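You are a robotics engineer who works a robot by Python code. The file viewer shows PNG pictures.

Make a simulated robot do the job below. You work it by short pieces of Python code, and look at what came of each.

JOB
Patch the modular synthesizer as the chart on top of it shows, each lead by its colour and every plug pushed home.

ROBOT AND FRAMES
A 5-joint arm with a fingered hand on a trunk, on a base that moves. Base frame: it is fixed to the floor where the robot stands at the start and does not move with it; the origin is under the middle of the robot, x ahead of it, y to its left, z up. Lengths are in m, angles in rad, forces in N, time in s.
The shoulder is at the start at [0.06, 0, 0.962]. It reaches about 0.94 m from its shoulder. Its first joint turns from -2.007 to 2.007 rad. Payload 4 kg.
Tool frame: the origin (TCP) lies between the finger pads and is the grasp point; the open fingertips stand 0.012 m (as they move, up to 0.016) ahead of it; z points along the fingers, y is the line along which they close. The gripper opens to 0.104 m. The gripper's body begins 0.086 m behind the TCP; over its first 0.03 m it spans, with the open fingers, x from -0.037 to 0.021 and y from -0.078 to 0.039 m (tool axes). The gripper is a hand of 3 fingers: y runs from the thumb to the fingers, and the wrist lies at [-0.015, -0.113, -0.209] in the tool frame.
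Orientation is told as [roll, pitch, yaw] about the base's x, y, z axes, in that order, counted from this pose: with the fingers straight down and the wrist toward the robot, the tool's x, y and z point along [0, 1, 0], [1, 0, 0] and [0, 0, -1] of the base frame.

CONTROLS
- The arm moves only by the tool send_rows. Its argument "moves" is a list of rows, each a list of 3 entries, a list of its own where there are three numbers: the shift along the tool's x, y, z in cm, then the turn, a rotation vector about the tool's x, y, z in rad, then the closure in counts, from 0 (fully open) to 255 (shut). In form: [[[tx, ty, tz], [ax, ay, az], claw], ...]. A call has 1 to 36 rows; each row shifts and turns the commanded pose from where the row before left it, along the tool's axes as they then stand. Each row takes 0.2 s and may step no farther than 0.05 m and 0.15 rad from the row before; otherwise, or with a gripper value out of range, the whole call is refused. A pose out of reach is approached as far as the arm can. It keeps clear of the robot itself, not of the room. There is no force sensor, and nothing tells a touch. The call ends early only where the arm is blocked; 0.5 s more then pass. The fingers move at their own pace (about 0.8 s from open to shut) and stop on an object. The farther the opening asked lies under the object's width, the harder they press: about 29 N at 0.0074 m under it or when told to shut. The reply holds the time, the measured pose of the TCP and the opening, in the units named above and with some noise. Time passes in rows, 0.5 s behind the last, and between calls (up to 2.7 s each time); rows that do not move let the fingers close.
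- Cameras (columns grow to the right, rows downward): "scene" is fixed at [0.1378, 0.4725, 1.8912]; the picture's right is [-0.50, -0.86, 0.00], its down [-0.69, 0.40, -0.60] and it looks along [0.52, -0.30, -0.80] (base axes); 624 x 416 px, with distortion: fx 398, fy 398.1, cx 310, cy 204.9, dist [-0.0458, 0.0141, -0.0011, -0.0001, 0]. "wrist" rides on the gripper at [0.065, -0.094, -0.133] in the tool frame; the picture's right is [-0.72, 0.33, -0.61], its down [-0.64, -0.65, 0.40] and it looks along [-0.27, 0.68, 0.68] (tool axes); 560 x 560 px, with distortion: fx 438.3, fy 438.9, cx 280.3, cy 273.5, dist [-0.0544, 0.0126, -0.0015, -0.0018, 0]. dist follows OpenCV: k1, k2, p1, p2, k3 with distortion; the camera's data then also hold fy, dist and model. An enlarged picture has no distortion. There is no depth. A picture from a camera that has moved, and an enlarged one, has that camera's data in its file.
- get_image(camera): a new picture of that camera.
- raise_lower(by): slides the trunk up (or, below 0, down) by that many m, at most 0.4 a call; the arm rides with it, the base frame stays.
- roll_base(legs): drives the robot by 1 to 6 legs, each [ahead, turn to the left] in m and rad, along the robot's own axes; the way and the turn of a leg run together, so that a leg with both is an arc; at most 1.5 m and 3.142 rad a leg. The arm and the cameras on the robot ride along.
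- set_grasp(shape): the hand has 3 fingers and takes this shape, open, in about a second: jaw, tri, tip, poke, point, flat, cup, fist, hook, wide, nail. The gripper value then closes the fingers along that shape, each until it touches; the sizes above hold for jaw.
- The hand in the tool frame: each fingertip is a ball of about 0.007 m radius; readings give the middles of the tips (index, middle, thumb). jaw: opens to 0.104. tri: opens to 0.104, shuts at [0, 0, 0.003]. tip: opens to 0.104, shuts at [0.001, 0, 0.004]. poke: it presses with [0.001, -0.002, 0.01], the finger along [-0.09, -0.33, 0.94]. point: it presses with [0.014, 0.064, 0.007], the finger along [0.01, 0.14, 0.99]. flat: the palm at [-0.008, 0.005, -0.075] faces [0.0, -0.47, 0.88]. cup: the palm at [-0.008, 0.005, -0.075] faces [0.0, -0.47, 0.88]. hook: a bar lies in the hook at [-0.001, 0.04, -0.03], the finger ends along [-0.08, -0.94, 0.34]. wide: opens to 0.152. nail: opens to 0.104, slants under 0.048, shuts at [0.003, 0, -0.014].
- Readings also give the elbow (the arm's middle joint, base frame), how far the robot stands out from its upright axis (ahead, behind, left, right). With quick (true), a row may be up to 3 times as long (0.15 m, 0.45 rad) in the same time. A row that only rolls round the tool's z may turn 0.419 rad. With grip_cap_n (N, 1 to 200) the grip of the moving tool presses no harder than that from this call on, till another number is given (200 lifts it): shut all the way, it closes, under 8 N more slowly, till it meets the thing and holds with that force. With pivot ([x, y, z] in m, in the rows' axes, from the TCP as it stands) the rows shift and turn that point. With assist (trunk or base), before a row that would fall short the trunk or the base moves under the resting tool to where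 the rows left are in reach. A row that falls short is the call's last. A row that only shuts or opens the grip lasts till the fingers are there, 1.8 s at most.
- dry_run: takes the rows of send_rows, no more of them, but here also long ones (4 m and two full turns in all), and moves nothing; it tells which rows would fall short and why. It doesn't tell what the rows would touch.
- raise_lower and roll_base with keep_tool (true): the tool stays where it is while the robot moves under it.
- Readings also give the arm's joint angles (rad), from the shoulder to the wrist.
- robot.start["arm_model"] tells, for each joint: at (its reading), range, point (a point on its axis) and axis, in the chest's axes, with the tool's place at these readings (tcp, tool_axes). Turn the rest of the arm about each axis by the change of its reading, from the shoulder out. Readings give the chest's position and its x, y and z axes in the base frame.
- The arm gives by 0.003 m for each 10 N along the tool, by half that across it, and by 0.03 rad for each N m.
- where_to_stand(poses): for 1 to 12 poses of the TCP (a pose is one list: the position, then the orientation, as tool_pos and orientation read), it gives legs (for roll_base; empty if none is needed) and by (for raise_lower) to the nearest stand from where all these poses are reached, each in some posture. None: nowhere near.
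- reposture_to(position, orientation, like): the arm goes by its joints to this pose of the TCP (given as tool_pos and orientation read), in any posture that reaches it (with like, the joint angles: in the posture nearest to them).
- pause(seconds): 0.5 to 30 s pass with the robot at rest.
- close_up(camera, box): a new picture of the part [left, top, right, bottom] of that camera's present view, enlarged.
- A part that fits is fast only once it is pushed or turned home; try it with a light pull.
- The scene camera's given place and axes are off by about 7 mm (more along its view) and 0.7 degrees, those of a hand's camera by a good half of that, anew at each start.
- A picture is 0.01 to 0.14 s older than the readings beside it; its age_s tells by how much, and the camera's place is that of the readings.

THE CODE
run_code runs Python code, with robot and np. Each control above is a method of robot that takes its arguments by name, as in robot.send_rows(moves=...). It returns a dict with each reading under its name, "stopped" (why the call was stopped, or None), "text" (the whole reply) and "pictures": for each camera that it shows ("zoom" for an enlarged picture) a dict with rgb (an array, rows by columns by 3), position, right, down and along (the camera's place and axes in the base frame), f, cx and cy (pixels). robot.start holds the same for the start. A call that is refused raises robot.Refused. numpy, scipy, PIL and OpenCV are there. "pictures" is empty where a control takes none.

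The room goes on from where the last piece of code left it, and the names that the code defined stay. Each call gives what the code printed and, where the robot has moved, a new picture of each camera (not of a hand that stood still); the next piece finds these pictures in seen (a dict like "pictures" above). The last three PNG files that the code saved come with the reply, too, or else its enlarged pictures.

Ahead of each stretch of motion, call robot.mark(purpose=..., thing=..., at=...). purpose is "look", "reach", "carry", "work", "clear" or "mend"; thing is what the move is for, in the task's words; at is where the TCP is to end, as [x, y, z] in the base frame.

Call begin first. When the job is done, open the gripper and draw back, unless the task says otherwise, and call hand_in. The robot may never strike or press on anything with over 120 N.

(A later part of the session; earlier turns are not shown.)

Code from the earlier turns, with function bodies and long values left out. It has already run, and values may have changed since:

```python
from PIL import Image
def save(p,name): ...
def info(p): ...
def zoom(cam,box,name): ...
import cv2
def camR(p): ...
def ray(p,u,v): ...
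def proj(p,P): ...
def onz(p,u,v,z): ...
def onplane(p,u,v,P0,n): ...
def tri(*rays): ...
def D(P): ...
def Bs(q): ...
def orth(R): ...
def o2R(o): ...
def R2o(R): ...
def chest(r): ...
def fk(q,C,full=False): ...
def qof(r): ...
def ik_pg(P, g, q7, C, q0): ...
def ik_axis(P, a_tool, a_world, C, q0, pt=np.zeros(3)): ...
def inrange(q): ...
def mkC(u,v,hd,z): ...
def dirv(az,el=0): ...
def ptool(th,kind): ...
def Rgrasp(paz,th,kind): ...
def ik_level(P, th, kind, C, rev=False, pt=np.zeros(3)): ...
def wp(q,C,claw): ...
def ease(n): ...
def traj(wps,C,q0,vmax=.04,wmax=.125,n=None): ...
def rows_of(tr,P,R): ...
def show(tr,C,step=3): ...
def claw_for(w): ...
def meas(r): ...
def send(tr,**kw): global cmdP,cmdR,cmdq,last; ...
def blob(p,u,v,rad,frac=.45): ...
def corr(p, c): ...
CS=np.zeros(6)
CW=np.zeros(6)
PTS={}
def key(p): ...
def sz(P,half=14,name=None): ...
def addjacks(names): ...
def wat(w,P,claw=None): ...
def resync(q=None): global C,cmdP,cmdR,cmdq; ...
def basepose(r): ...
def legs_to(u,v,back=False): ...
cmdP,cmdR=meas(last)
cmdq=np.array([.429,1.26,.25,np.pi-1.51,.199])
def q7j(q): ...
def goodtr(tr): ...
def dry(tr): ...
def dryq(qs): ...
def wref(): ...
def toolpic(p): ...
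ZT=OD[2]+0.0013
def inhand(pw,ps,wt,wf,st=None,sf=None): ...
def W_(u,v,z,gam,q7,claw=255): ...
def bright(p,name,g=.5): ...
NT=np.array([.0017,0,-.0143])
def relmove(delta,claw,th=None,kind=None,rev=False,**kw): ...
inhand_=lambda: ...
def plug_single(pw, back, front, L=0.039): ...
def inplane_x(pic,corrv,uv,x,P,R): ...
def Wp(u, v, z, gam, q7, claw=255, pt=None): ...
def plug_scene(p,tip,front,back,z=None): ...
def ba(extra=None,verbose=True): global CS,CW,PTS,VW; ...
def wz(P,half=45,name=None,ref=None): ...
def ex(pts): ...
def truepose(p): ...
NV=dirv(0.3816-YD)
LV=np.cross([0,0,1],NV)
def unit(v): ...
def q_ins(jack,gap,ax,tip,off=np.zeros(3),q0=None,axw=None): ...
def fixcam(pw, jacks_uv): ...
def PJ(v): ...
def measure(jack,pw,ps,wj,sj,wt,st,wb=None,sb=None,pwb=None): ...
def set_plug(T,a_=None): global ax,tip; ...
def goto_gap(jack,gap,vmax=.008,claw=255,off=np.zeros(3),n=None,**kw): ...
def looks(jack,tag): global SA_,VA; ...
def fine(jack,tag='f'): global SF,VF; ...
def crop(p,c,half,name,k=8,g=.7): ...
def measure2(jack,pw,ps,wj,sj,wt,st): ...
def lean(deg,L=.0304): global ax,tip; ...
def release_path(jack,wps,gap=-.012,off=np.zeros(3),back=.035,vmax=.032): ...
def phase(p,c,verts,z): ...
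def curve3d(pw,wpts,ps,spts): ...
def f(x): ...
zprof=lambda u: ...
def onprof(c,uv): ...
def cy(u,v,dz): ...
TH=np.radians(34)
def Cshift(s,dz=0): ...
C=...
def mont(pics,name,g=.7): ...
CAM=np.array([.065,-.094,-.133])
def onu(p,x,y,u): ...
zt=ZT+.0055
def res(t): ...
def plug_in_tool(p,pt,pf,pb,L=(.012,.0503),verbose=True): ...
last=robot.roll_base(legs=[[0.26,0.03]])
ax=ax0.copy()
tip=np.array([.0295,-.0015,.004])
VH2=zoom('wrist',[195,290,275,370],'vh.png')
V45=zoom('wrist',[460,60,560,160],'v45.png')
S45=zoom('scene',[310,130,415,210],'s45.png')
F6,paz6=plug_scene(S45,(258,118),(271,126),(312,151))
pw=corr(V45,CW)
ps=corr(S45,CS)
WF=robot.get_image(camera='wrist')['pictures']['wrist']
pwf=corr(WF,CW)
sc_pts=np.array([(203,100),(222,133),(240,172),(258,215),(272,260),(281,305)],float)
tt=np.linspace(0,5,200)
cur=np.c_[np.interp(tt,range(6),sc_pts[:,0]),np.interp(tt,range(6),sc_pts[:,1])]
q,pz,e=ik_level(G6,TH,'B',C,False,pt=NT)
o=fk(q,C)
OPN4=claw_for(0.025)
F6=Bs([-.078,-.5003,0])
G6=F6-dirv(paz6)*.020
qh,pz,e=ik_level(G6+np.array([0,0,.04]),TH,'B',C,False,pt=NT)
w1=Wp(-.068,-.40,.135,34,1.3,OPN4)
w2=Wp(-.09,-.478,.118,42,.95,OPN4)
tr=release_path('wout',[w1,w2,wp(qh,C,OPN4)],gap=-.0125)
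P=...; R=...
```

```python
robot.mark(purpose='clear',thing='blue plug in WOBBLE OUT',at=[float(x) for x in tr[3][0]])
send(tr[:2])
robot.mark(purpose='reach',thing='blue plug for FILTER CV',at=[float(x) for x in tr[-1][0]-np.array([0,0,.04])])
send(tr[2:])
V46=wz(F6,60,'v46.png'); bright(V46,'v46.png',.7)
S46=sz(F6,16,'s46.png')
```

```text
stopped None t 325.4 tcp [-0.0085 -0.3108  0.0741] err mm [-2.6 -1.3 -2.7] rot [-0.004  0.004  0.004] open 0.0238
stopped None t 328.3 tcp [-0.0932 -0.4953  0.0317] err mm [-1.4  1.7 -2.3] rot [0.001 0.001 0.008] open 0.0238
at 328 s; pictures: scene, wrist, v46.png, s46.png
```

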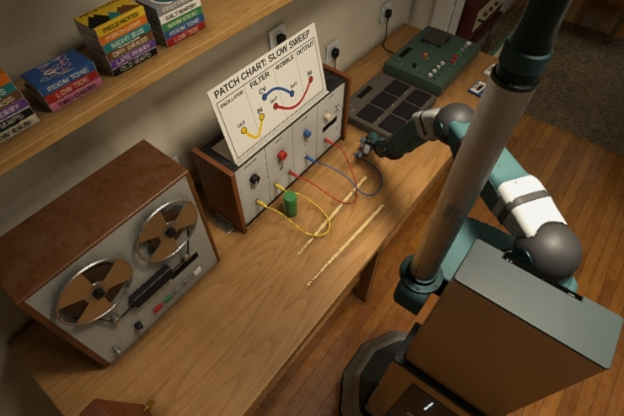

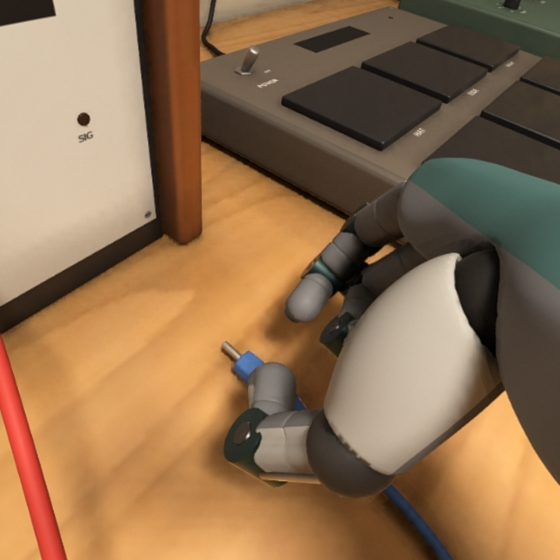

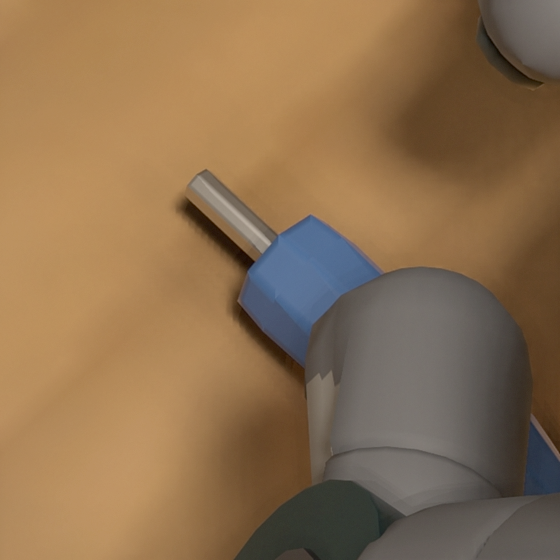

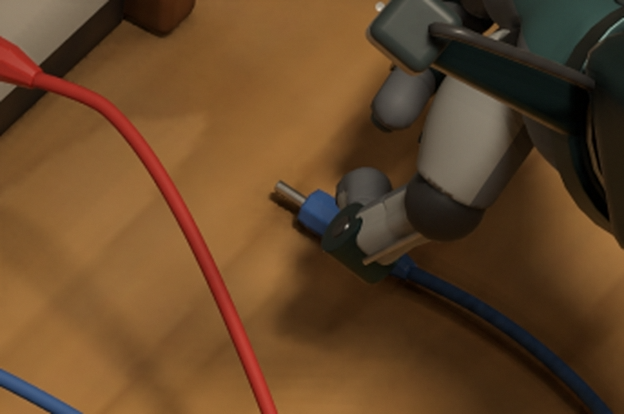

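```python
pw=corr(V46,CW); ps=corr(S46,CS)
Tw=onz(pw,198,184,zt); Fw=onz(pw,275,258,zt)
Ts=onz(ps,279,187,zt); Fs=onz(ps,309,206,zt); Bk=onz(ps,412,272,zt)
print(D(Tw),D(Fw),D(Ts),D(Fs),D(Bk), np.degrees(np.arctan2(*(D(Ts)-D(Bk))[[1,0]])))
Pt,Rt=toolpic(V46)
print('measured pinch',D(Pt+Rt@NT),'cmd',D(cmdP+cmdR@NT))
```

```text
[-0.0647 -0.5026  0.0068] [-0.0761 -0.5016  0.0068] [-0.0658 -0.5012  0.0068] [-0.0772 -0.5005  0.0068] [-0.1159 -0.4975  0.0068] -4.254353519785779
measured pinch [-0.1    -0.4993  0.0462] cmd [-0.098  -0.4993  0.0468]
at 328 s; pictures: none, as the robot has not moved
```

```python
G6=Bs([-.0962,-.4996,0]); G6[2]=ZT+.0055
d=G6-(Pt+Rt@NT); print(d.round(4))
tr=relmove(d,OPN4,TH,'B',False,vmax=.012)
print(len(tr),goodtr(tr))
send(tr)
V47=wz(G6,70,'v47.png'); bright(V47,'v47.png',.7)
S47=sz(G6,16,'s47.png')
```

```text
[ 0.0037  0.0011 -0.0394]
5 True
stopped None t 329.7 tcp [-0.0901 -0.4962 -0.0045] err mm [-2.1  1.1  0.9] rot [-0.005  0.005  0.002] open 0.0239
at 330 s; pictures: scene, wrist, v47.png, s47.png
```

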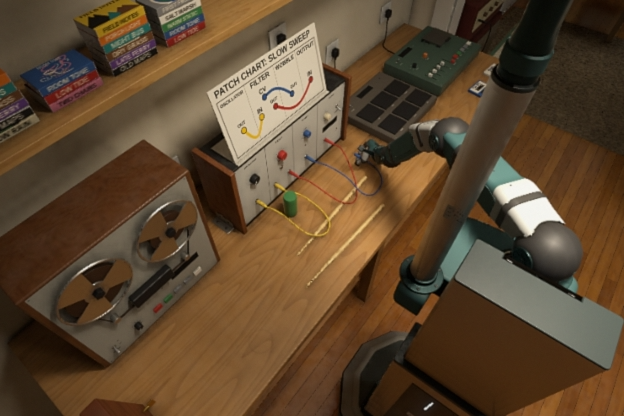

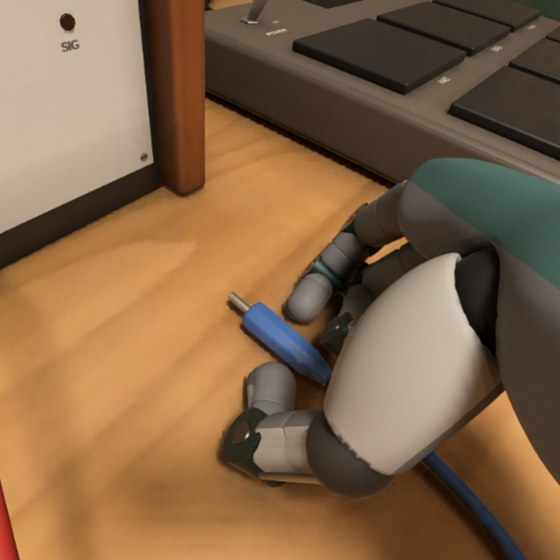

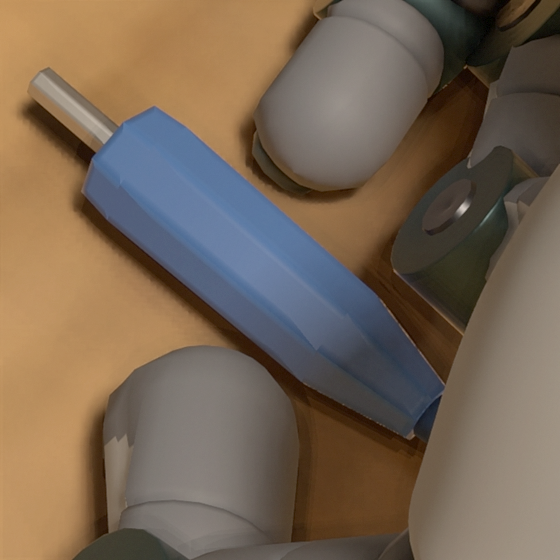

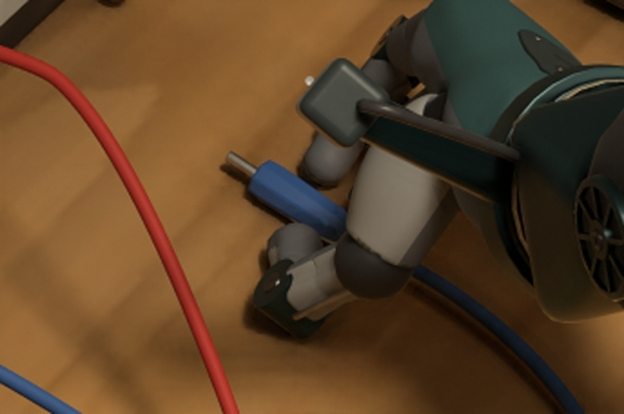

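```python
send([(cmdP,cmdR,255,cmdq)]*2,grip_cap_n=5)
print(last['fingertips'])
V48=zoom('wrist',[190,270,430,510],'v48.png'); bright(V48,'v48.png',.7)
S48=sz(G6+np.array([0,0,.02])-NV*.01,12,'s48.png'); bright(S48,'s48.png',.6)
SK=sz(PTS['fcv']+np.array([0,0,.03]),16,'sk.png'); bright(SK,'sk.png',.7)
```

```text
stopped None t 330.6 tcp [-0.0898 -0.4966 -0.0045] err mm [-1.8  0.7  0.9] rot [-0.007  0.002  0.006] open 0.0093
[[0.0031, 0.0098, -0.0127], [-0.0095, -0.003, -0.0476], [0.0035, -0.0151, -0.0144]]
at 331 s; pictures: scene, wrist, v48.png, s48.png, sk.png
```

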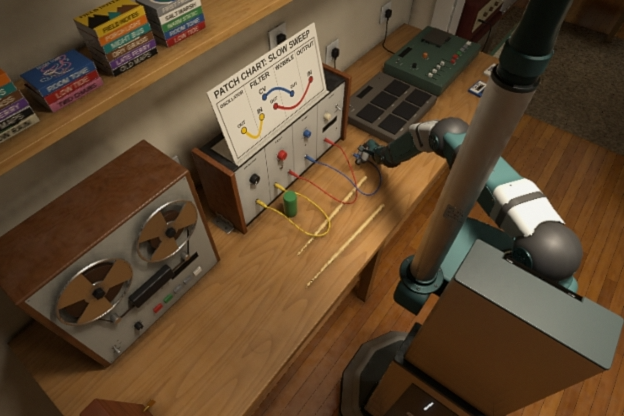

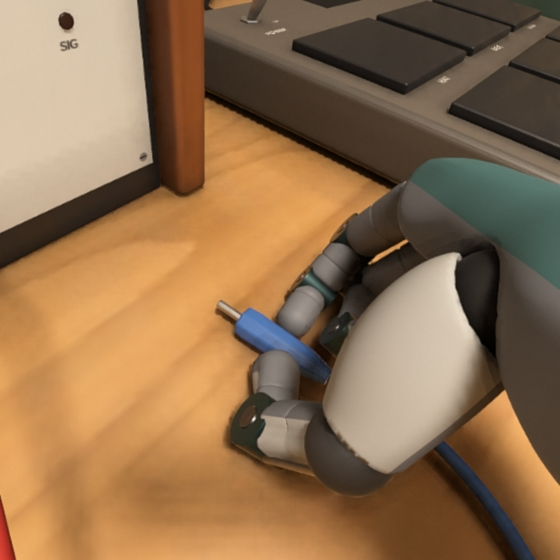

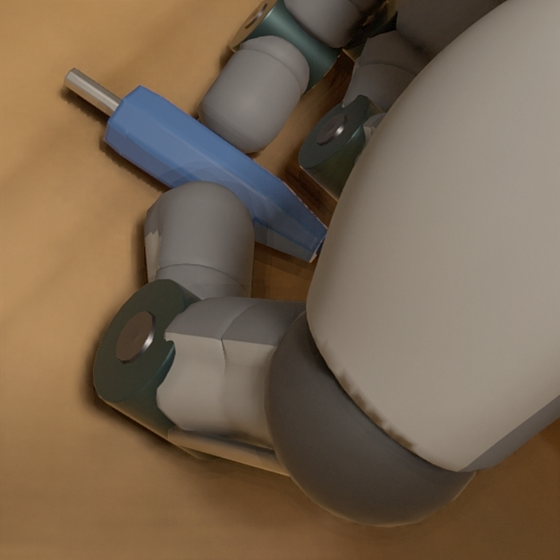

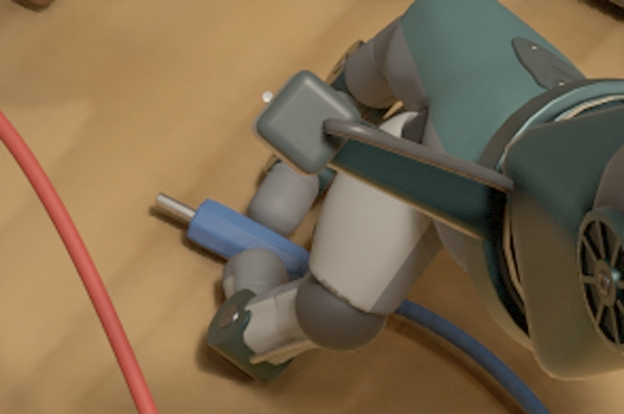

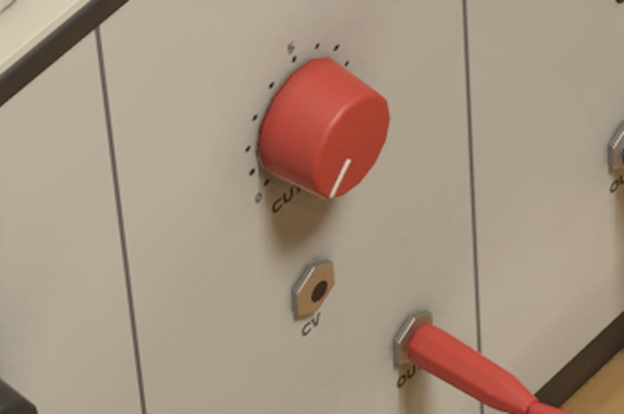

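```python
pw=corr(V48,CW); ps=corr(S48,CS); Pt,Rt=toolpic(V48)
cap,ms=tri(ray(pw,135,337),ray(ps,229,317)); capt=Rt.T@(cap-Pt); print('cap',capt.round(4),ms)
ball,ms=tri(ray(pw,385,407),ray(ps,342,305)); ballt=Rt.T@(ball-Pt); 
rb=46/S48['f']*np.linalg.norm(ball-np.array(S48['position'])); rb2=118/V48['f']*np.linalg.norm(ball-np.array(V48['position']))
print('ball',ballt.round(4),ms,rb,rb2)
print('housing radius',57/V48['f']*np.linalg.norm(cap-np.array(V48['position'])),'housing length',75/S48['f']*np.linalg.norm(cap-np.array(S48['position'])))
pk=corr(SK,CS)
def onv(p,x,y,P0):
    o,d=ray(p,x,y); return o+d*((P0-o)@LV)/(d@LV)
J=PTS['fcv']
print('jack pred',proj(pk,J))
KF=onv(pk,353,146,J); print('knob face - jack',PJ(KF-J))
for px in ((333,198),(372,93),(390,122),(314,170)):
    o,d=ray(pk,*px); X=o+d*((KF-o)@NV)/(d@NV); print(px,PJ(X-KF),np.linalg.norm(X-KF).round(4))
KB=KF+NV*((J-KF)@NV+.003); print('base centre px',proj(pk,KB))
for px in ((258,150),(322,57),(275,92)):
    o,d=ray(pk,*px); X=o+d*((KB-o)@NV)/(d@NV); print(px,np.linalg.norm(X-KB).round(4))
```

```text
cap [ 0.0082 -0.0362 -0.0199] [0.0005, 0.0005]
ball [-0.0035 -0.0439 -0.0539] [0.0002, 0.0002] 0.011292932141387456 0.013705355905409037
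housing radius 0.007941007706024641 housing length 0.01870890081626628
jack pred [318.9011 290.0169]
knob face - jack [-0.0152  0.      0.0613]
(333, 198) [ 0.      0.0083 -0.0112] 0.0139
(372, 93) [ 0.     -0.0079  0.0117] 0.0141
(390, 122) [ 0.     -0.0136 -0.0027] 0.0139
(314, 170) [0.     0.0141 0.0032] 0.0145
base centre px [295.7334 112.307 ]
(258, 150) 0.0141
(322, 57) 0.0149
(275, 92) 0.0137
at 331 s; pictures: none, as the robot has not moved
```

```python
def knobdist(X):
    e=PJ(X-KF); r=np.hypot(e[1],e[2])-.0148; a=-e[0]   # a>0: in front of the face
    if a>0 and r>0: return np.hypot(a,r)
    return max(a,r)
def thumbpts(op=0):
    dy=np.array([0,-op,0])
    hc=np.array([-.001,-.0375,-.020])+dy; b=np.array([-.0035,-.0439,-.0539])+dy*.4; pa=np.array([.002,-.02,-.092])
    L=[(capt+dy+np.array([-.004,0,0]),.009),(hc,.009)]
    L+=[(hc+(b-hc)*t,.0095) for t in (.3,.6)]+[(b,.013)]+[(b+(pa-b)*t,.016) for t in (.3,.6,1)]
    L+=[(np.array([.009,.0,-.085]),.015),(np.array([.009,.03,-.075]),.013),(np.array([.008,.035,-.045]),.009)]
    return L
def clear(P,R,op=0):
    return [round(1000*(knobdist(P+R@p)-r),1) for p,r in thumbpts(op)]
for th,ay in ((34,0),(30,0),(25,0),(25,.08)):
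    a=unit(np.array([np.cos(np.radians(th)),ay,np.sin(np.radians(th))])); t_=NT+np.array([0,-.002,0])+a*.032
    q=q_ins('fcv',-0.0135,a,t_,q0=np.array([-1.45,1.2,1.2,.2,1.8])); o=fk(q,C)
    print(th,ay,q.round(2),'cam',PJ(o[0]+o[1]@CAM-J),clear(o[0],o[1]),min(clear(o[0],o[1],.006)))
plug_in_tool(V48,(70,78),(122,111),(322,248))
X,ms=tri(ray(corr(V48,CW),70,78),ray(corr(S48,CS),158,200)); print(Rt.T@(X-Pt),D(X))
```

```text
34 0 [-1.42  1.16  1.24  0.27  1.81] cam [-0.0324 -0.0116  0.162 ] [np.float64(18.6), np.float64(22.2), np.float64(17.0), np.float64(16.0), np.float64(17.0), np.float64(18.8), np.float64(23.8), np.float64(31.9), np.float64(31.3), np.float64(50.9), np.float64(55.6)] 16.2
30 0 [-1.42  1.17  1.19  0.37  1.76] cam [-0.023  -0.0097  0.1626] [np.float64(19.0), np.float64(22.3), np.float64(16.4), np.float64(14.5), np.float64(14.7), np.float64(15.9), np.float64(20.2), np.float64(27.7), np.float64(27.8), np.float64(48.6), np.float64(54.5)] 14.7
25 0 [-1.42  1.2   1.11  0.49  1.7 ] cam [-0.0113 -0.0075  0.1626] [np.float64(19.3), np.float64(22.2), np.float64(15.4), np.float64(12.5), np.float64(11.8), np.float64(12.1), np.float64(15.4), np.float64(22.5), np.float64(23.7), np.float64(46.1), np.float64(53.3)] 11.8
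25 0.08 [-1.42  1.18  1.15  0.41  1.63] cam [-0.0187 -0.002   0.163 ] [np.float64(20.8), np.float64(24.1), np.float64(18.1), np.float64(15.7), np.float64(15.1), np.float64(14.8), np.float64(17.5), np.float64(23.7), np.float64(23.4), np.float64(44.9), np.float64(52.1)] 14.9
tip [ 0.0312 -0.0012 -0.0065] axis [0.983 0.017 0.183] theta 10.5 pinch behind shoulder 0.0168 off [-0.0003  0.001   0.0018] cost 16.96
[0.0269 0.0055 0.0027] [-0.0652 -0.4945  0.0078]
at 331 s; pictures: none, as the robot has not moved
```

```python
ax=unit(np.array([.85,.03,.525])); tip=NT+np.array([0,-.002,0])+ax*.0305
qi=q_ins('fcv',0.02,ax,tip,q0=np.array([-1.45,1.2,1.2,.2,1.8]))
w0=wp(cmdq,C,255); w1=wat(w0,cmdP+np.array([0,0,.06]))
ws=[w0,w1,Wp(-.10,-.455,.15,41,1.0),Wp(-.09,-.32,.185,35,1.4),wp(qi,C,255)]
tr=traj(ws,C,cmdq,vmax=.03,wmax=.11)
print(len(tr),goodtr(tr)); dry(tr)
for t in tr:
    P,R=t[0],t[1]
    print('pinch',D(P+R@NT).round(3),'tip',D(P+R@tip).round(3),'thumbk',D(P+R@np.array([0,-.045,-.02])).round(3),'idxk',D(P+R@np.array([.005,.05,-.045])).round(3),'cam',D(P+R@CAM).round(3),min(clear(P,R)))
```

```text
19 True
every row is in reach
pinch [-0.094 -0.5    0.014] tip [-0.066 -0.488  0.015] thumbk [-0.114 -0.459  0.018] idxk [-0.09  -0.551  0.041] cam [-0.14  -0.417  0.148] 314.9
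pinch [-0.094 -0.5    0.029] tip [-0.066 -0.488  0.03 ] thumbk [-0.114 -0.459  0.033] idxk [-0.09  -0.551  0.056] cam [-0.14  -0.417  0.163] 308.4
pinch [-0.094 -0.5    0.051] tip [-0.066 -0.488  0.053] thumbk [-0.114 -0.459  0.055] idxk [-0.09  -0.551  0.079] cam [-0.14  -0.417  0.185] 300.1
pinch [-0.094 -0.499  0.078] tip [-0.066 -0.487  0.079] thumbk [-0.114 -0.458  0.082] idxk [-0.09  -0.551  0.105] cam [-0.14  -0.416  0.212] 291.0
pinch [-0.096 -0.49   0.105] tip [-0.068 -0.479  0.106] thumbk [-0.115 -0.449  0.11 ] idxk [-0.092 -0.543  0.13 ] cam [-0.139 -0.412  0.242] 274.9
pinch [-0.098 -0.476  0.128] tip [-0.069 -0.465  0.13 ] thumbk [-0.117 -0.435  0.137] idxk [-0.095 -0.53   0.151] cam [-0.136 -0.405  0.271] 256.6
pinch [-0.1   -0.457  0.149] tip [-0.071 -0.447  0.15 ] thumbk [-0.117 -0.417  0.16 ] idxk [-0.098 -0.513  0.167] cam [-0.134 -0.394  0.296] 236.4
pinch [-0.101 -0.433  0.161] tip [-0.072 -0.424  0.163] thumbk [-0.117 -0.393  0.175] idxk [-0.1   -0.49   0.177] cam [-0.133 -0.377  0.313] 213.5
pinch [-0.101 -0.407  0.171] tip [-0.072 -0.399  0.173] thumbk [-0.116 -0.367  0.186] idxk [-0.102 -0.464  0.183] cam [-0.133 -0.358  0.324] 190.1
pinch [-0.1   -0.38   0.178] tip [-0.07  -0.373  0.181] thumbk [-0.114 -0.341  0.195] idxk [-0.102 -0.438  0.187] cam [-0.131 -0.339  0.333] 166.9
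pinch [-0.097 -0.353  0.183] tip [-0.068 -0.347  0.186] thumbk [-0.111 -0.314  0.202] idxk [-0.101 -0.411  0.189] cam [-0.128 -0.319  0.34 ] 143.7
pinch [-0.092 -0.326  0.185] tip [-0.062 -0.32   0.189] thumbk [-0.104 -0.288  0.206] idxk [-0.097 -0.384  0.189] cam [-0.122 -0.299  0.344] 120.1
pinch [-0.083 -0.299  0.183] tip [-0.053 -0.295  0.187] thumbk [-0.095 -0.262  0.207] idxk [-0.09  -0.358  0.184] cam [-0.111 -0.28   0.344] 96.1
pinch [-0.075 -0.273  0.178] tip [-0.045 -0.269  0.181] thumbk [-0.085 -0.237  0.203] idxk [-0.082 -0.332  0.176] cam [-0.099 -0.261  0.339] 73.7
pinch [-0.066 -0.248  0.168] tip [-0.036 -0.245  0.171] thumbk [-0.075 -0.213  0.195] idxk [-0.074 -0.306  0.164] cam [-0.087 -0.242  0.331] 55.3
pinch [-0.058 -0.226  0.157] tip [-0.027 -0.223  0.159] thumbk [-0.066 -0.191  0.185] idxk [-0.067 -0.284  0.151] cam [-0.075 -0.225  0.32 ] 43.6
pinch [-0.051 -0.208  0.146] tip [-0.021 -0.206  0.147] thumbk [-0.058 -0.174  0.175] idxk [-0.061 -0.266  0.139] cam [-0.065 -0.211  0.309] 37.1
pinch [-0.046 -0.196  0.137] tip [-0.016 -0.194  0.139] thumbk [-0.053 -0.163  0.167] idxk [-0.057 -0.253  0.13 ] cam [-0.059 -0.202  0.301] 36.5
pinch [-0.044 -0.191  0.134] tip [-0.014 -0.189  0.135] thumbk [-0.051 -0.158  0.164] idxk [-0.055 -0.248  0.126] cam [-0.056 -0.198  0.297] 37.6
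at 331 s; pictures: scene, wrist
```

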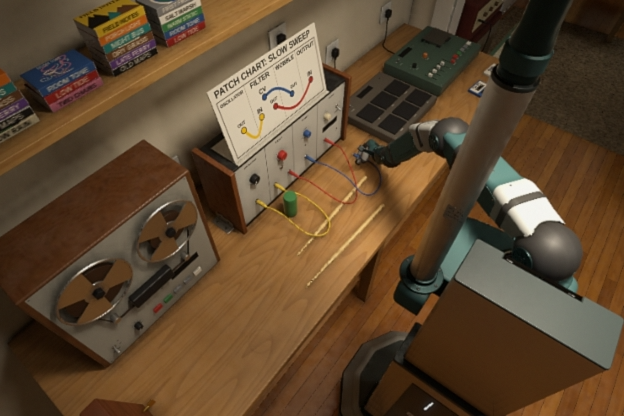

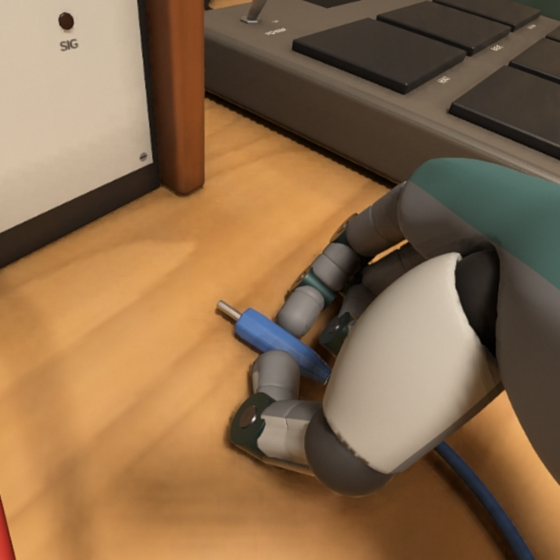

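```python
robot.mark(purpose='carry',thing='blue plug to FILTER CV',at=[float(x) for x in tr[-1][0]])
send([(cmdP,cmdR,255,cmdq)]*3+list(tr),grip_cap_n=12)
looks('fcv','a')
VB=zoom('wrist',[190,270,350,430],'vb.png'); bright(VB,'vb.png',.7)
```

```text
stopped None t 335.4 tcp [-0.0398 -0.1842  0.1235] err mm [-1.3 -1.1  0. ] rot [-0.002  0.006  0.006] open 0.0066
at 335 s; pictures: scene, wrist, aw.png, as.png, vb.png
```

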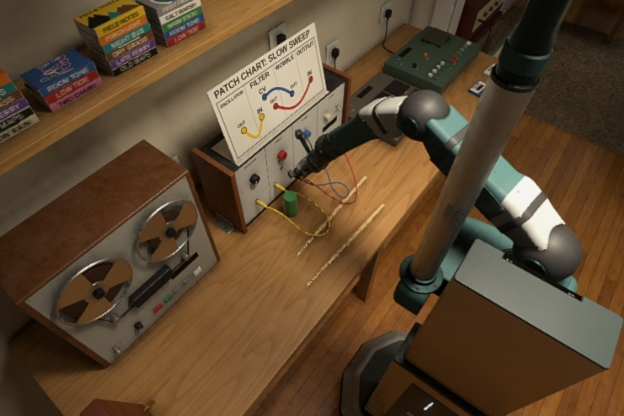

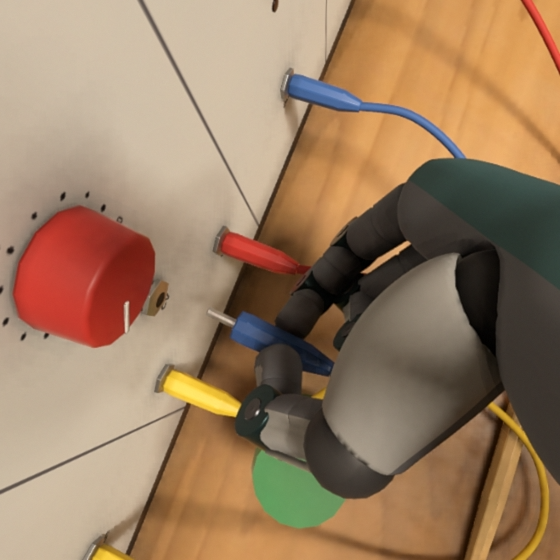

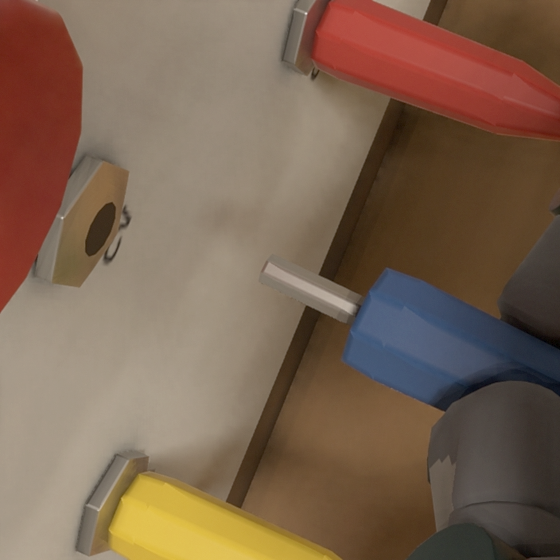

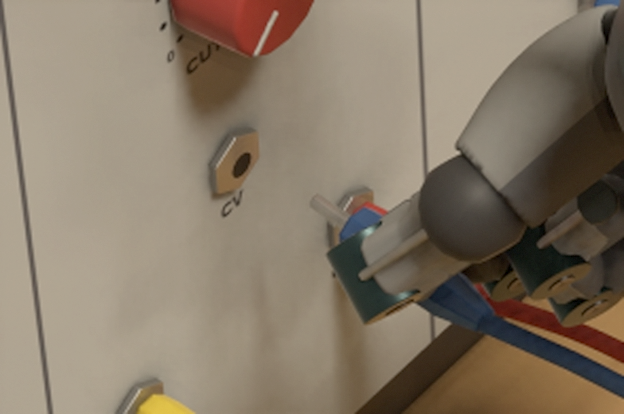

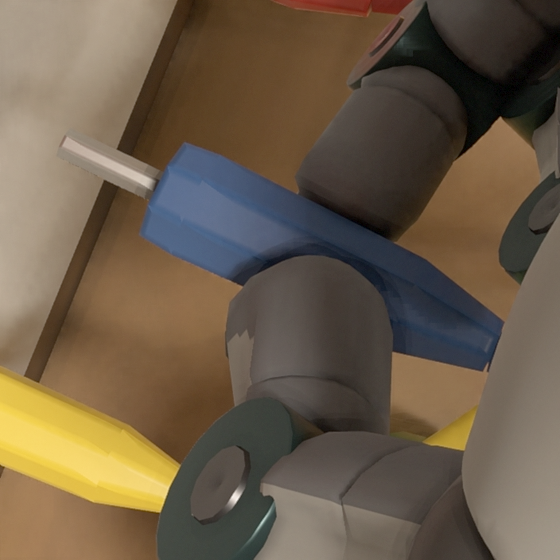

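```python
m=crop(SA_,(318,204),25,'c1.png',k=10); m2=crop(SA_,(487,323),30,'c2.png',k=8,g=.5)
T,a_=measure('fcv',VA,SA_,(101,229),(242,165),(267,270),(315,202),(497,347),(487,323),VB)
WA=robot.get_image(camera='wrist')['pictures']['wrist']
VR1=zoom('wrist',[140,200,260,410],'vr1.png')
```

```text
crop origin 293 179 k 10
crop origin 457 293 k 8
hole px [ 99.9 228.9] [241.4 164.7] shifts mm [ 0.3 -2.4 -0.3] [0.1 0.  0. ]
tip - hole (in,left,up) mm [-18.51  -2.53  -1.45] miss [0.0, 0.0]
len 0.0503 [0.0001, 0.0001] axis (in,left,up) [ 0.9981 -0.0582  0.022 ] in tool [0.8745 0.0567 0.4817] theta 28.8
tip in tool [0.0293 0.0008 0.0038] pinch along -0.0316 off [ 0.0021 -0.0012 -0.0037]
at 335 s; pictures: c1.png, c2.png, vr1.png
```

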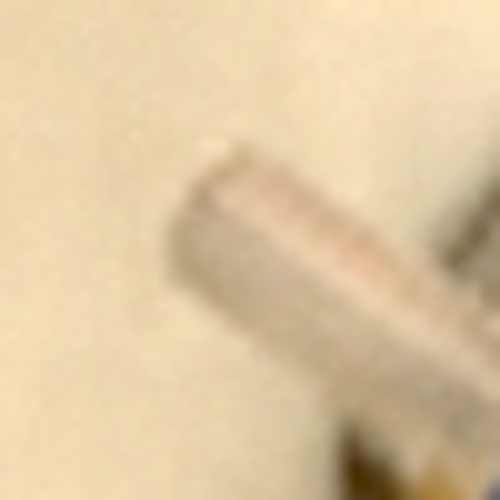

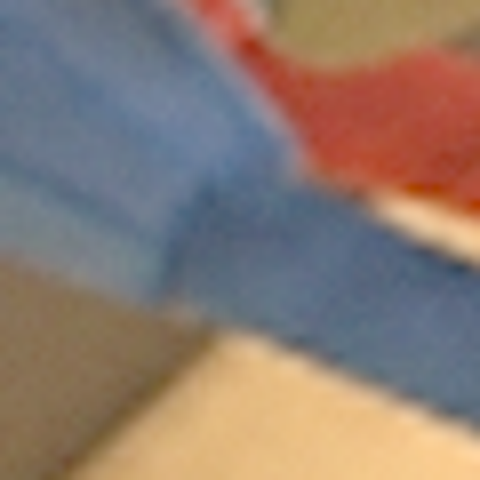

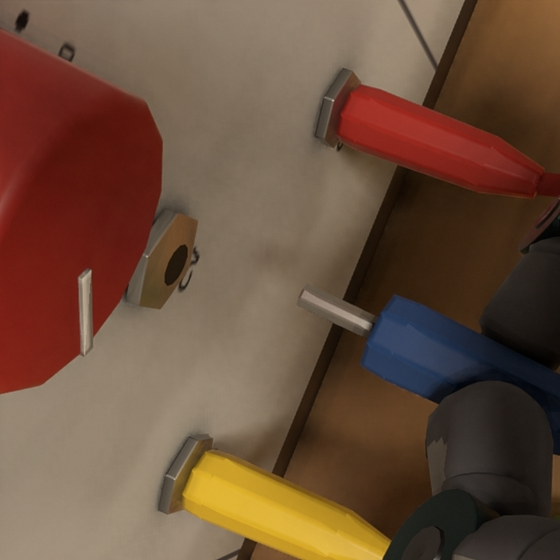

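```python
set_plug(T,a_)
for g in (0.0025,-0.006,-0.012):
    q=q_ins('fcv',g,ax,tip); o=fk(q,C); P,R=o[0],o[1]
    print(g,np.round(q,2),'cam',PJ(P+R@CAM-J),min(clear(P,R)))
robot.mark(purpose='carry',thing='blue plug to FILTER CV',at=[float(x) for x in fk(q_ins('fcv',0.0025,ax,tip),C)[0]])
goto_gap('fcv',0.0025,vmax=.006)
fine('fcv')
m=crop(SF,(302,204),25,'c1.png',k=12)
VR2=zoom('wrist',[160,205,280,415],'vr2.png')
```

```text
0.0025 [-1.42  1.12  1.3   0.28  1.69] cam [-0.0418 -0.0038  0.1649] 26.2
-0.006 [-1.42  1.14  1.25  0.31  1.69] cam [-0.0333 -0.004   0.1649] 21.6
-0.012 [-1.42  1.16  1.22  0.33  1.69] cam [-0.0273 -0.0041  0.1649] 17.3
stopped None t 336.7 tcp [-0.0241 -0.1824  0.1243] err mm [-0.9 -0.3 -1. ] rot [-0.     0.004  0.006] open 0.0066
[[0.0049, 0.0087, -0.0144], [-0.0094, -0.0019, -0.0581], [0.0025, -0.0131, -0.0158]]
hole pred [198.2834 240.2924] [293.2725 196.1834]
crop origin 277 179 k 12
at 337 s; pictures: scene, wrist, fs.png, c1.png, vr2.png
```

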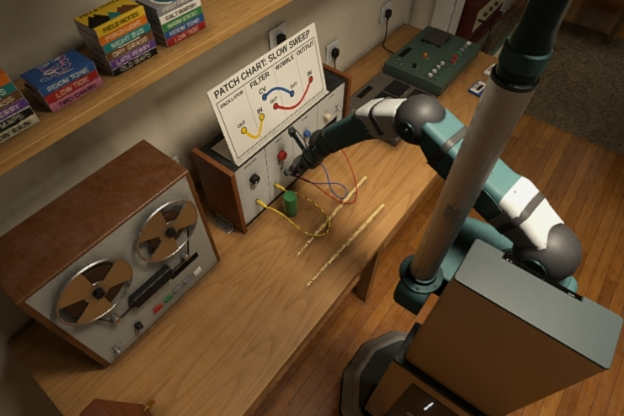

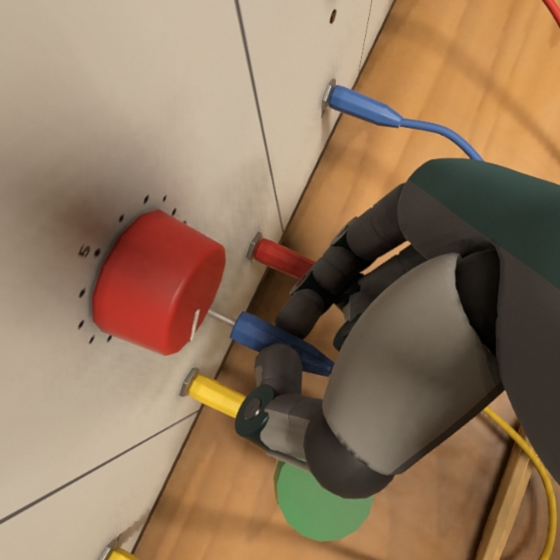

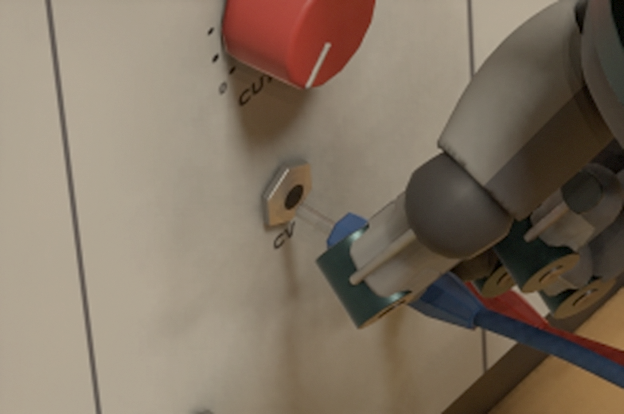

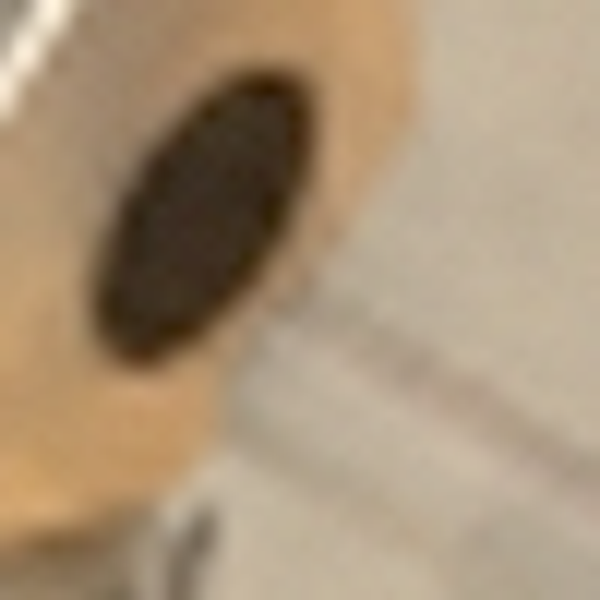

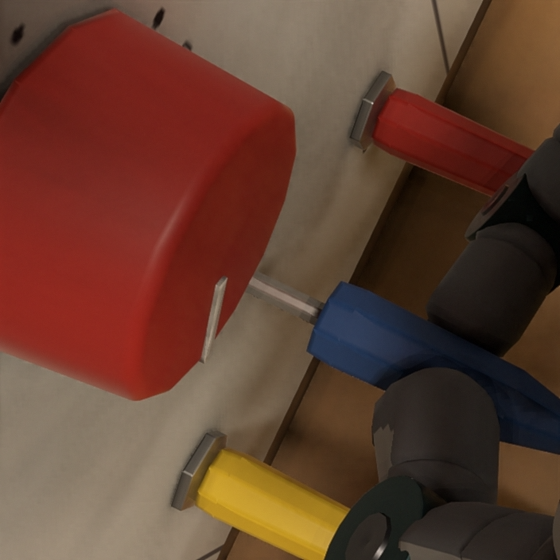

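```python
def cr(p,c,h=24,k=8):
    a=np.asarray(p['rgb']).astype(float)[c[1]-h:c[1]+h,c[0]-h:c[0]+h]
    a=(a-a.min())/(a.max()-a.min()); return cv2.resize((255*a**.8).astype(np.uint8),None,fx=k,fy=k,interpolation=cv2.INTER_CUBIC)
cs1=[(330,100),(174,477),(305,297)]; cs2=[(366,102),(188,474),(252,284)]
Image.fromarray(np.vstack([np.hstack([cr(VR1,c) for c in cs1]),np.hstack([cr(VR2,c) for c in cs2])])).save('m1.png')
```

```text
at 337 s; pictures: m1.png
```

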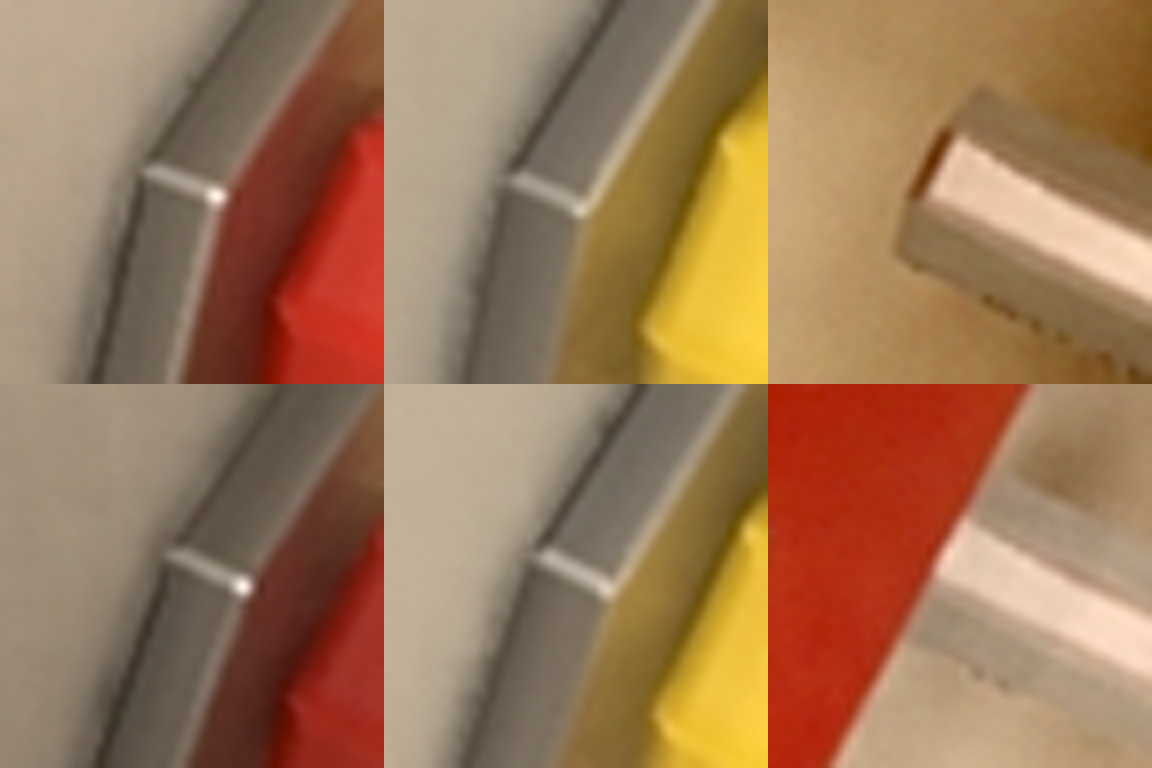

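```python
def px(c,x,y,h=24,k=8): return (c[0]-h+x/k-.5,c[1]-h+y/k-.5)
r1,y1,t1=px(cs1[0],216,196),px(cs1[1],580-384,208),px(cs1[2],938-768,174)
r2,y2=px(cs2[0],242,586-384),px(cs2[1],607-384,590-384)
t2=(t1[0]-20*560/210,t1[1]-5*560/210); print(t1,t2,px(cs2[2],938-768,174))
p1=corr(VR1,CW); p2=corr(VR2,CW)
zn=PTS['fout'][2]+.008
def onzz(p,a,z): o,d=ray(p,*a); return o+d*(z-o[2])/d[2]
h1=blob(VR1,176,264); print(h1)
H=onzz(p1,h1[:2],J[2])
Rr=onzz(p1,r1,zn); Yy=onzz(p1,y1,zn)
print('nuts rel hole',PJ(Rr-H),PJ(Yy-H))
sR=onzz(p2,r2,zn)-Rr; sY=onzz(p2,y2,zn)-Yy; print('shifts',PJ(sR),PJ(sY))
H2=H+0.5*(sR+sY); hp=proj(p2,H2); print('hole in VR2',hp)
T=measure2('fcv',VR2,SF,tuple(hp),m(204,217),t2,m(268,370))
```

```text
(301.75, 294.25) (248.41666666666666, 280.9166666666667) (248.75, 281.25)
Traceback (most recent call last):
  File "code193", line 9, in <module>
    h1=blob(VR1,176,264); print(h1)
TypeError: blob() missing 1 required positional argument: 'rad'
at 337 s; pictures: none, as the robot has not moved
```

```python
h1=blob(VR1,176,264,28); print(h1)
hh=np.array(h1[0]) if np.ndim(h1[0]) else np.array(h1[:2],float)
if np.linalg.norm(hh-np.array([176,264]))>3: hh=np.array([175.5,263.5])
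H=onzz(p1,hh,J[2])
Rr=onzz(p1,r1,zn); Yy=onzz(p1,y1,zn)
print('nuts rel hole',PJ(Rr-H),PJ(Yy-H))
sR=onzz(p2,r2,zn)-Rr; sY=onzz(p2,y2,zn)-Yy; print('shifts',PJ(sR),PJ(sY))
H2=H+0.5*(sR+sY); hp=proj(p2,H2); print('hole in VR2',hp)
T=measure2('fcv',VR2,SF,tuple(hp),m(204,217),t2,m(268,370))
```

```text
(array([175.8051, 264.6448]), np.float64(549.0))
nuts rel hole [ 0.001  -0.0359 -0.042 ] [ 0.0012  0.0362 -0.042 ]
shifts [ 0.0009 -0.0031  0.    ] [ 0.0008 -0.0028  0.    ]
hole in VR2 [233.3601 262.5172]
tip - hole (in,left,up) mm [-2.82  1.48 -0.91] miss [0.0001, 0.0001]
at 337 s; pictures: none, as the robot has not moved
```

```python
set_plug(T)
OFF=LV*.0002+np.array([0,0,-.0002])
qa=q_ins('fcv',0.0008,ax,tip,OFF); qb=q_ins('fcv',-0.006,ax,tip,OFF,q0=qa)
tra=traj([wp(cmdq,C,255),wp(qa,C,255)],C,cmdq,n=2)
trb=traj([wp(qa,C,255),wp(qb,C,255)],C,qa,n=3)
robot.mark(purpose='work',thing='blue plug into FILTER CV',at=[float(x) for x in fk(q_ins('fcv',-0.012,ax,tip),C)[0]])
send(list(tra)+list(trb))
SF=sz(J-NV*.005,14,'fs.png'); bright(SF,'fs.png',.7)
VR3=zoom('wrist',[170,205,350,415],'vr3.png')
```

```text
stopped None t 338.0 tcp [-0.0156 -0.1834  0.1251] err mm [-1.3 -0.2 -0.9] rot [-0.     0.004  0.006] open 0.0066
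at 338 s; pictures: scene, wrist, fs.png, vr3.png
```

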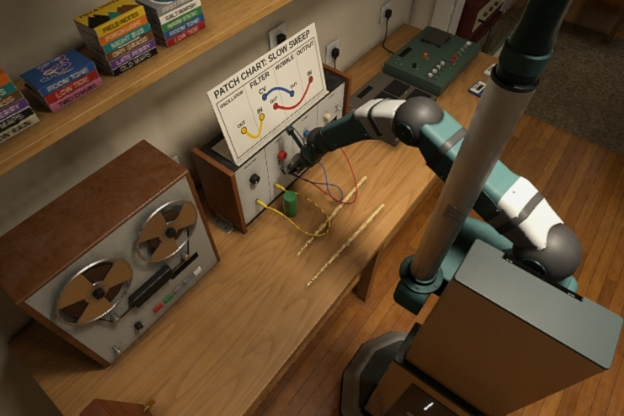

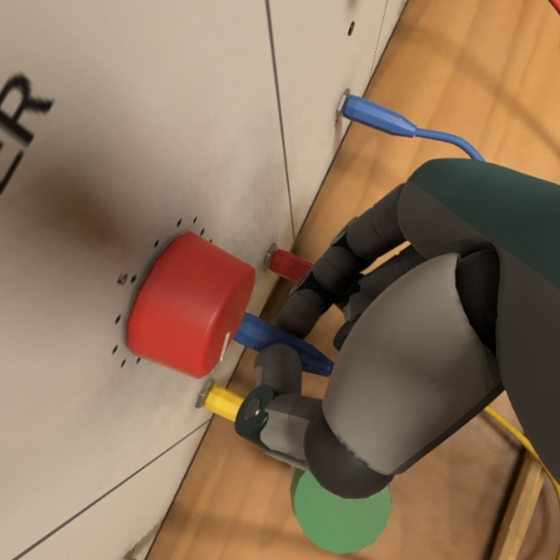

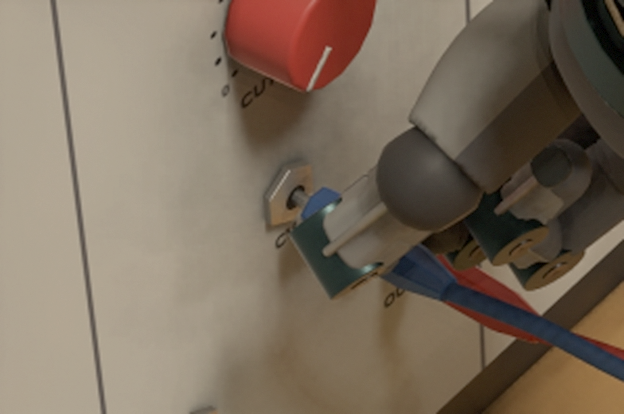

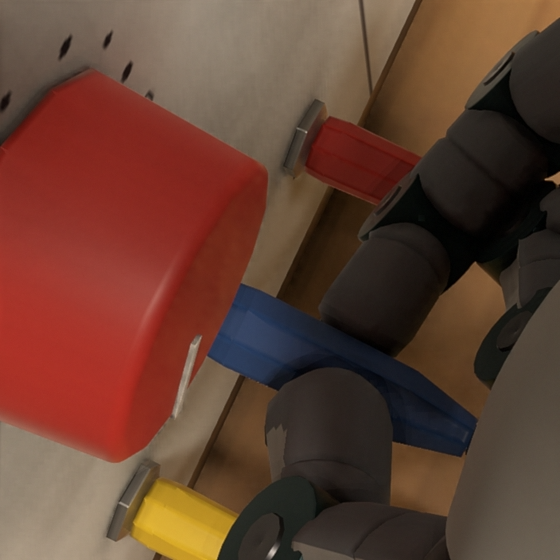

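```python
lean(2)
goto_gap('fcv',-0.017,vmax=.004,off=OFF,n=4)
SH=sz(J-NV*.005,12,'sh.png'); bright(SH,'sh.png',.7)
VR4=zoom('wrist',[170,205,350,415],'vr4.png')
```

```text
theta 30.680519076825693
stopped None t 339.4 tcp [-0.0065 -0.1827  0.1242] err mm [-3.5  0.3 -2. ] rot [-0.003  0.003  0.008] open 0.0069
[[0.0049, 0.0087, -0.0144], [-0.0094, -0.0019, -0.0581], [0.0018, -0.013, -0.0161]]
at 339 s; pictures: scene, wrist, sh.png, vr4.png
```

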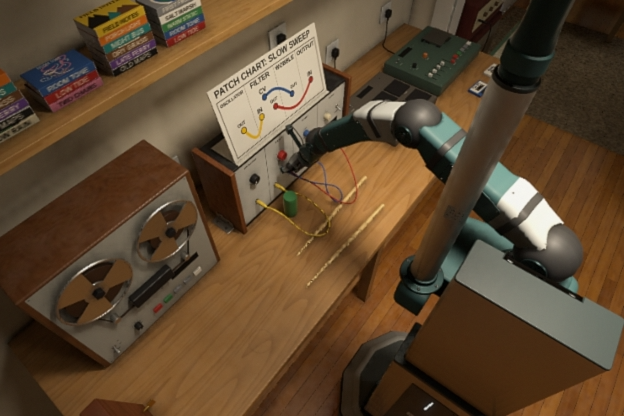

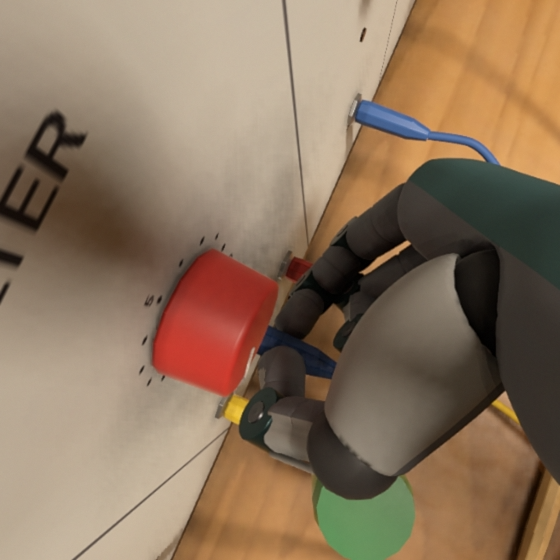

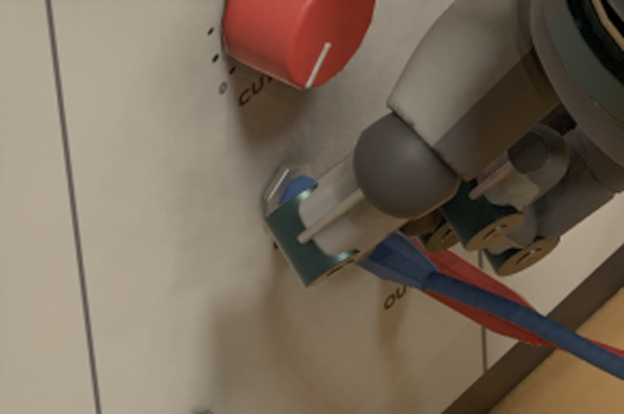

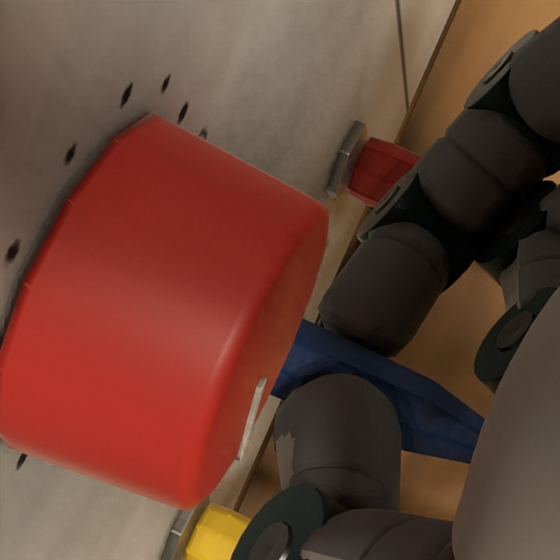

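```python
def depth(p,pxy,jack):
    o,d=ray(corr(p,CS),*pxy); X,ms=tri((o,d),(PTS[jack],NV)); return round(float(-(X-PTS[jack])@NV),4),ms
print('blue tail',depth(SH,(431,282),'fcv'))
robot.mark(purpose='work',thing='light pull on blue plug in FILTER CV',at=[float(x) for x in fk(q_ins('fcv',-0.0098,ax,tip,OFF),C)[0]])
goto_gap('fcv',-0.0098,vmax=.004,off=OFF)
SH2=sz(J-NV*.005,12,'sh2.png'); bright(SH2,'sh2.png',.7)
d_=np.abs(np.asarray(SH2['rgb']).astype(int)-np.asarray(SH['rgb']).astype(int))
Image.fromarray(np.hstack([cv2.resize((255*(np.asarray(p['rgb'])[140:330,240:470]/255.)**.6).astype(np.uint8),None,fx=3,fy=3,interpolation=cv2.INTER_CUBIC) for p in (SH,SH2)])).save('m1.png')
```

```text
blue tail (0.039, [0.0002, 0.0002])
stopped None t 340.3 tcp [-0.0088 -0.1837  0.1247] err mm [ 1.4 -0.5 -1.5] rot [-0.001  0.003  0.006] open 0.0063
[[0.0049, 0.0087, -0.0144], [-0.0094, -0.0019, -0.0581], [0.0033, -0.0132, -0.0145]]
at 340 s; pictures: scene, wrist, sh2.png, m1.png
```

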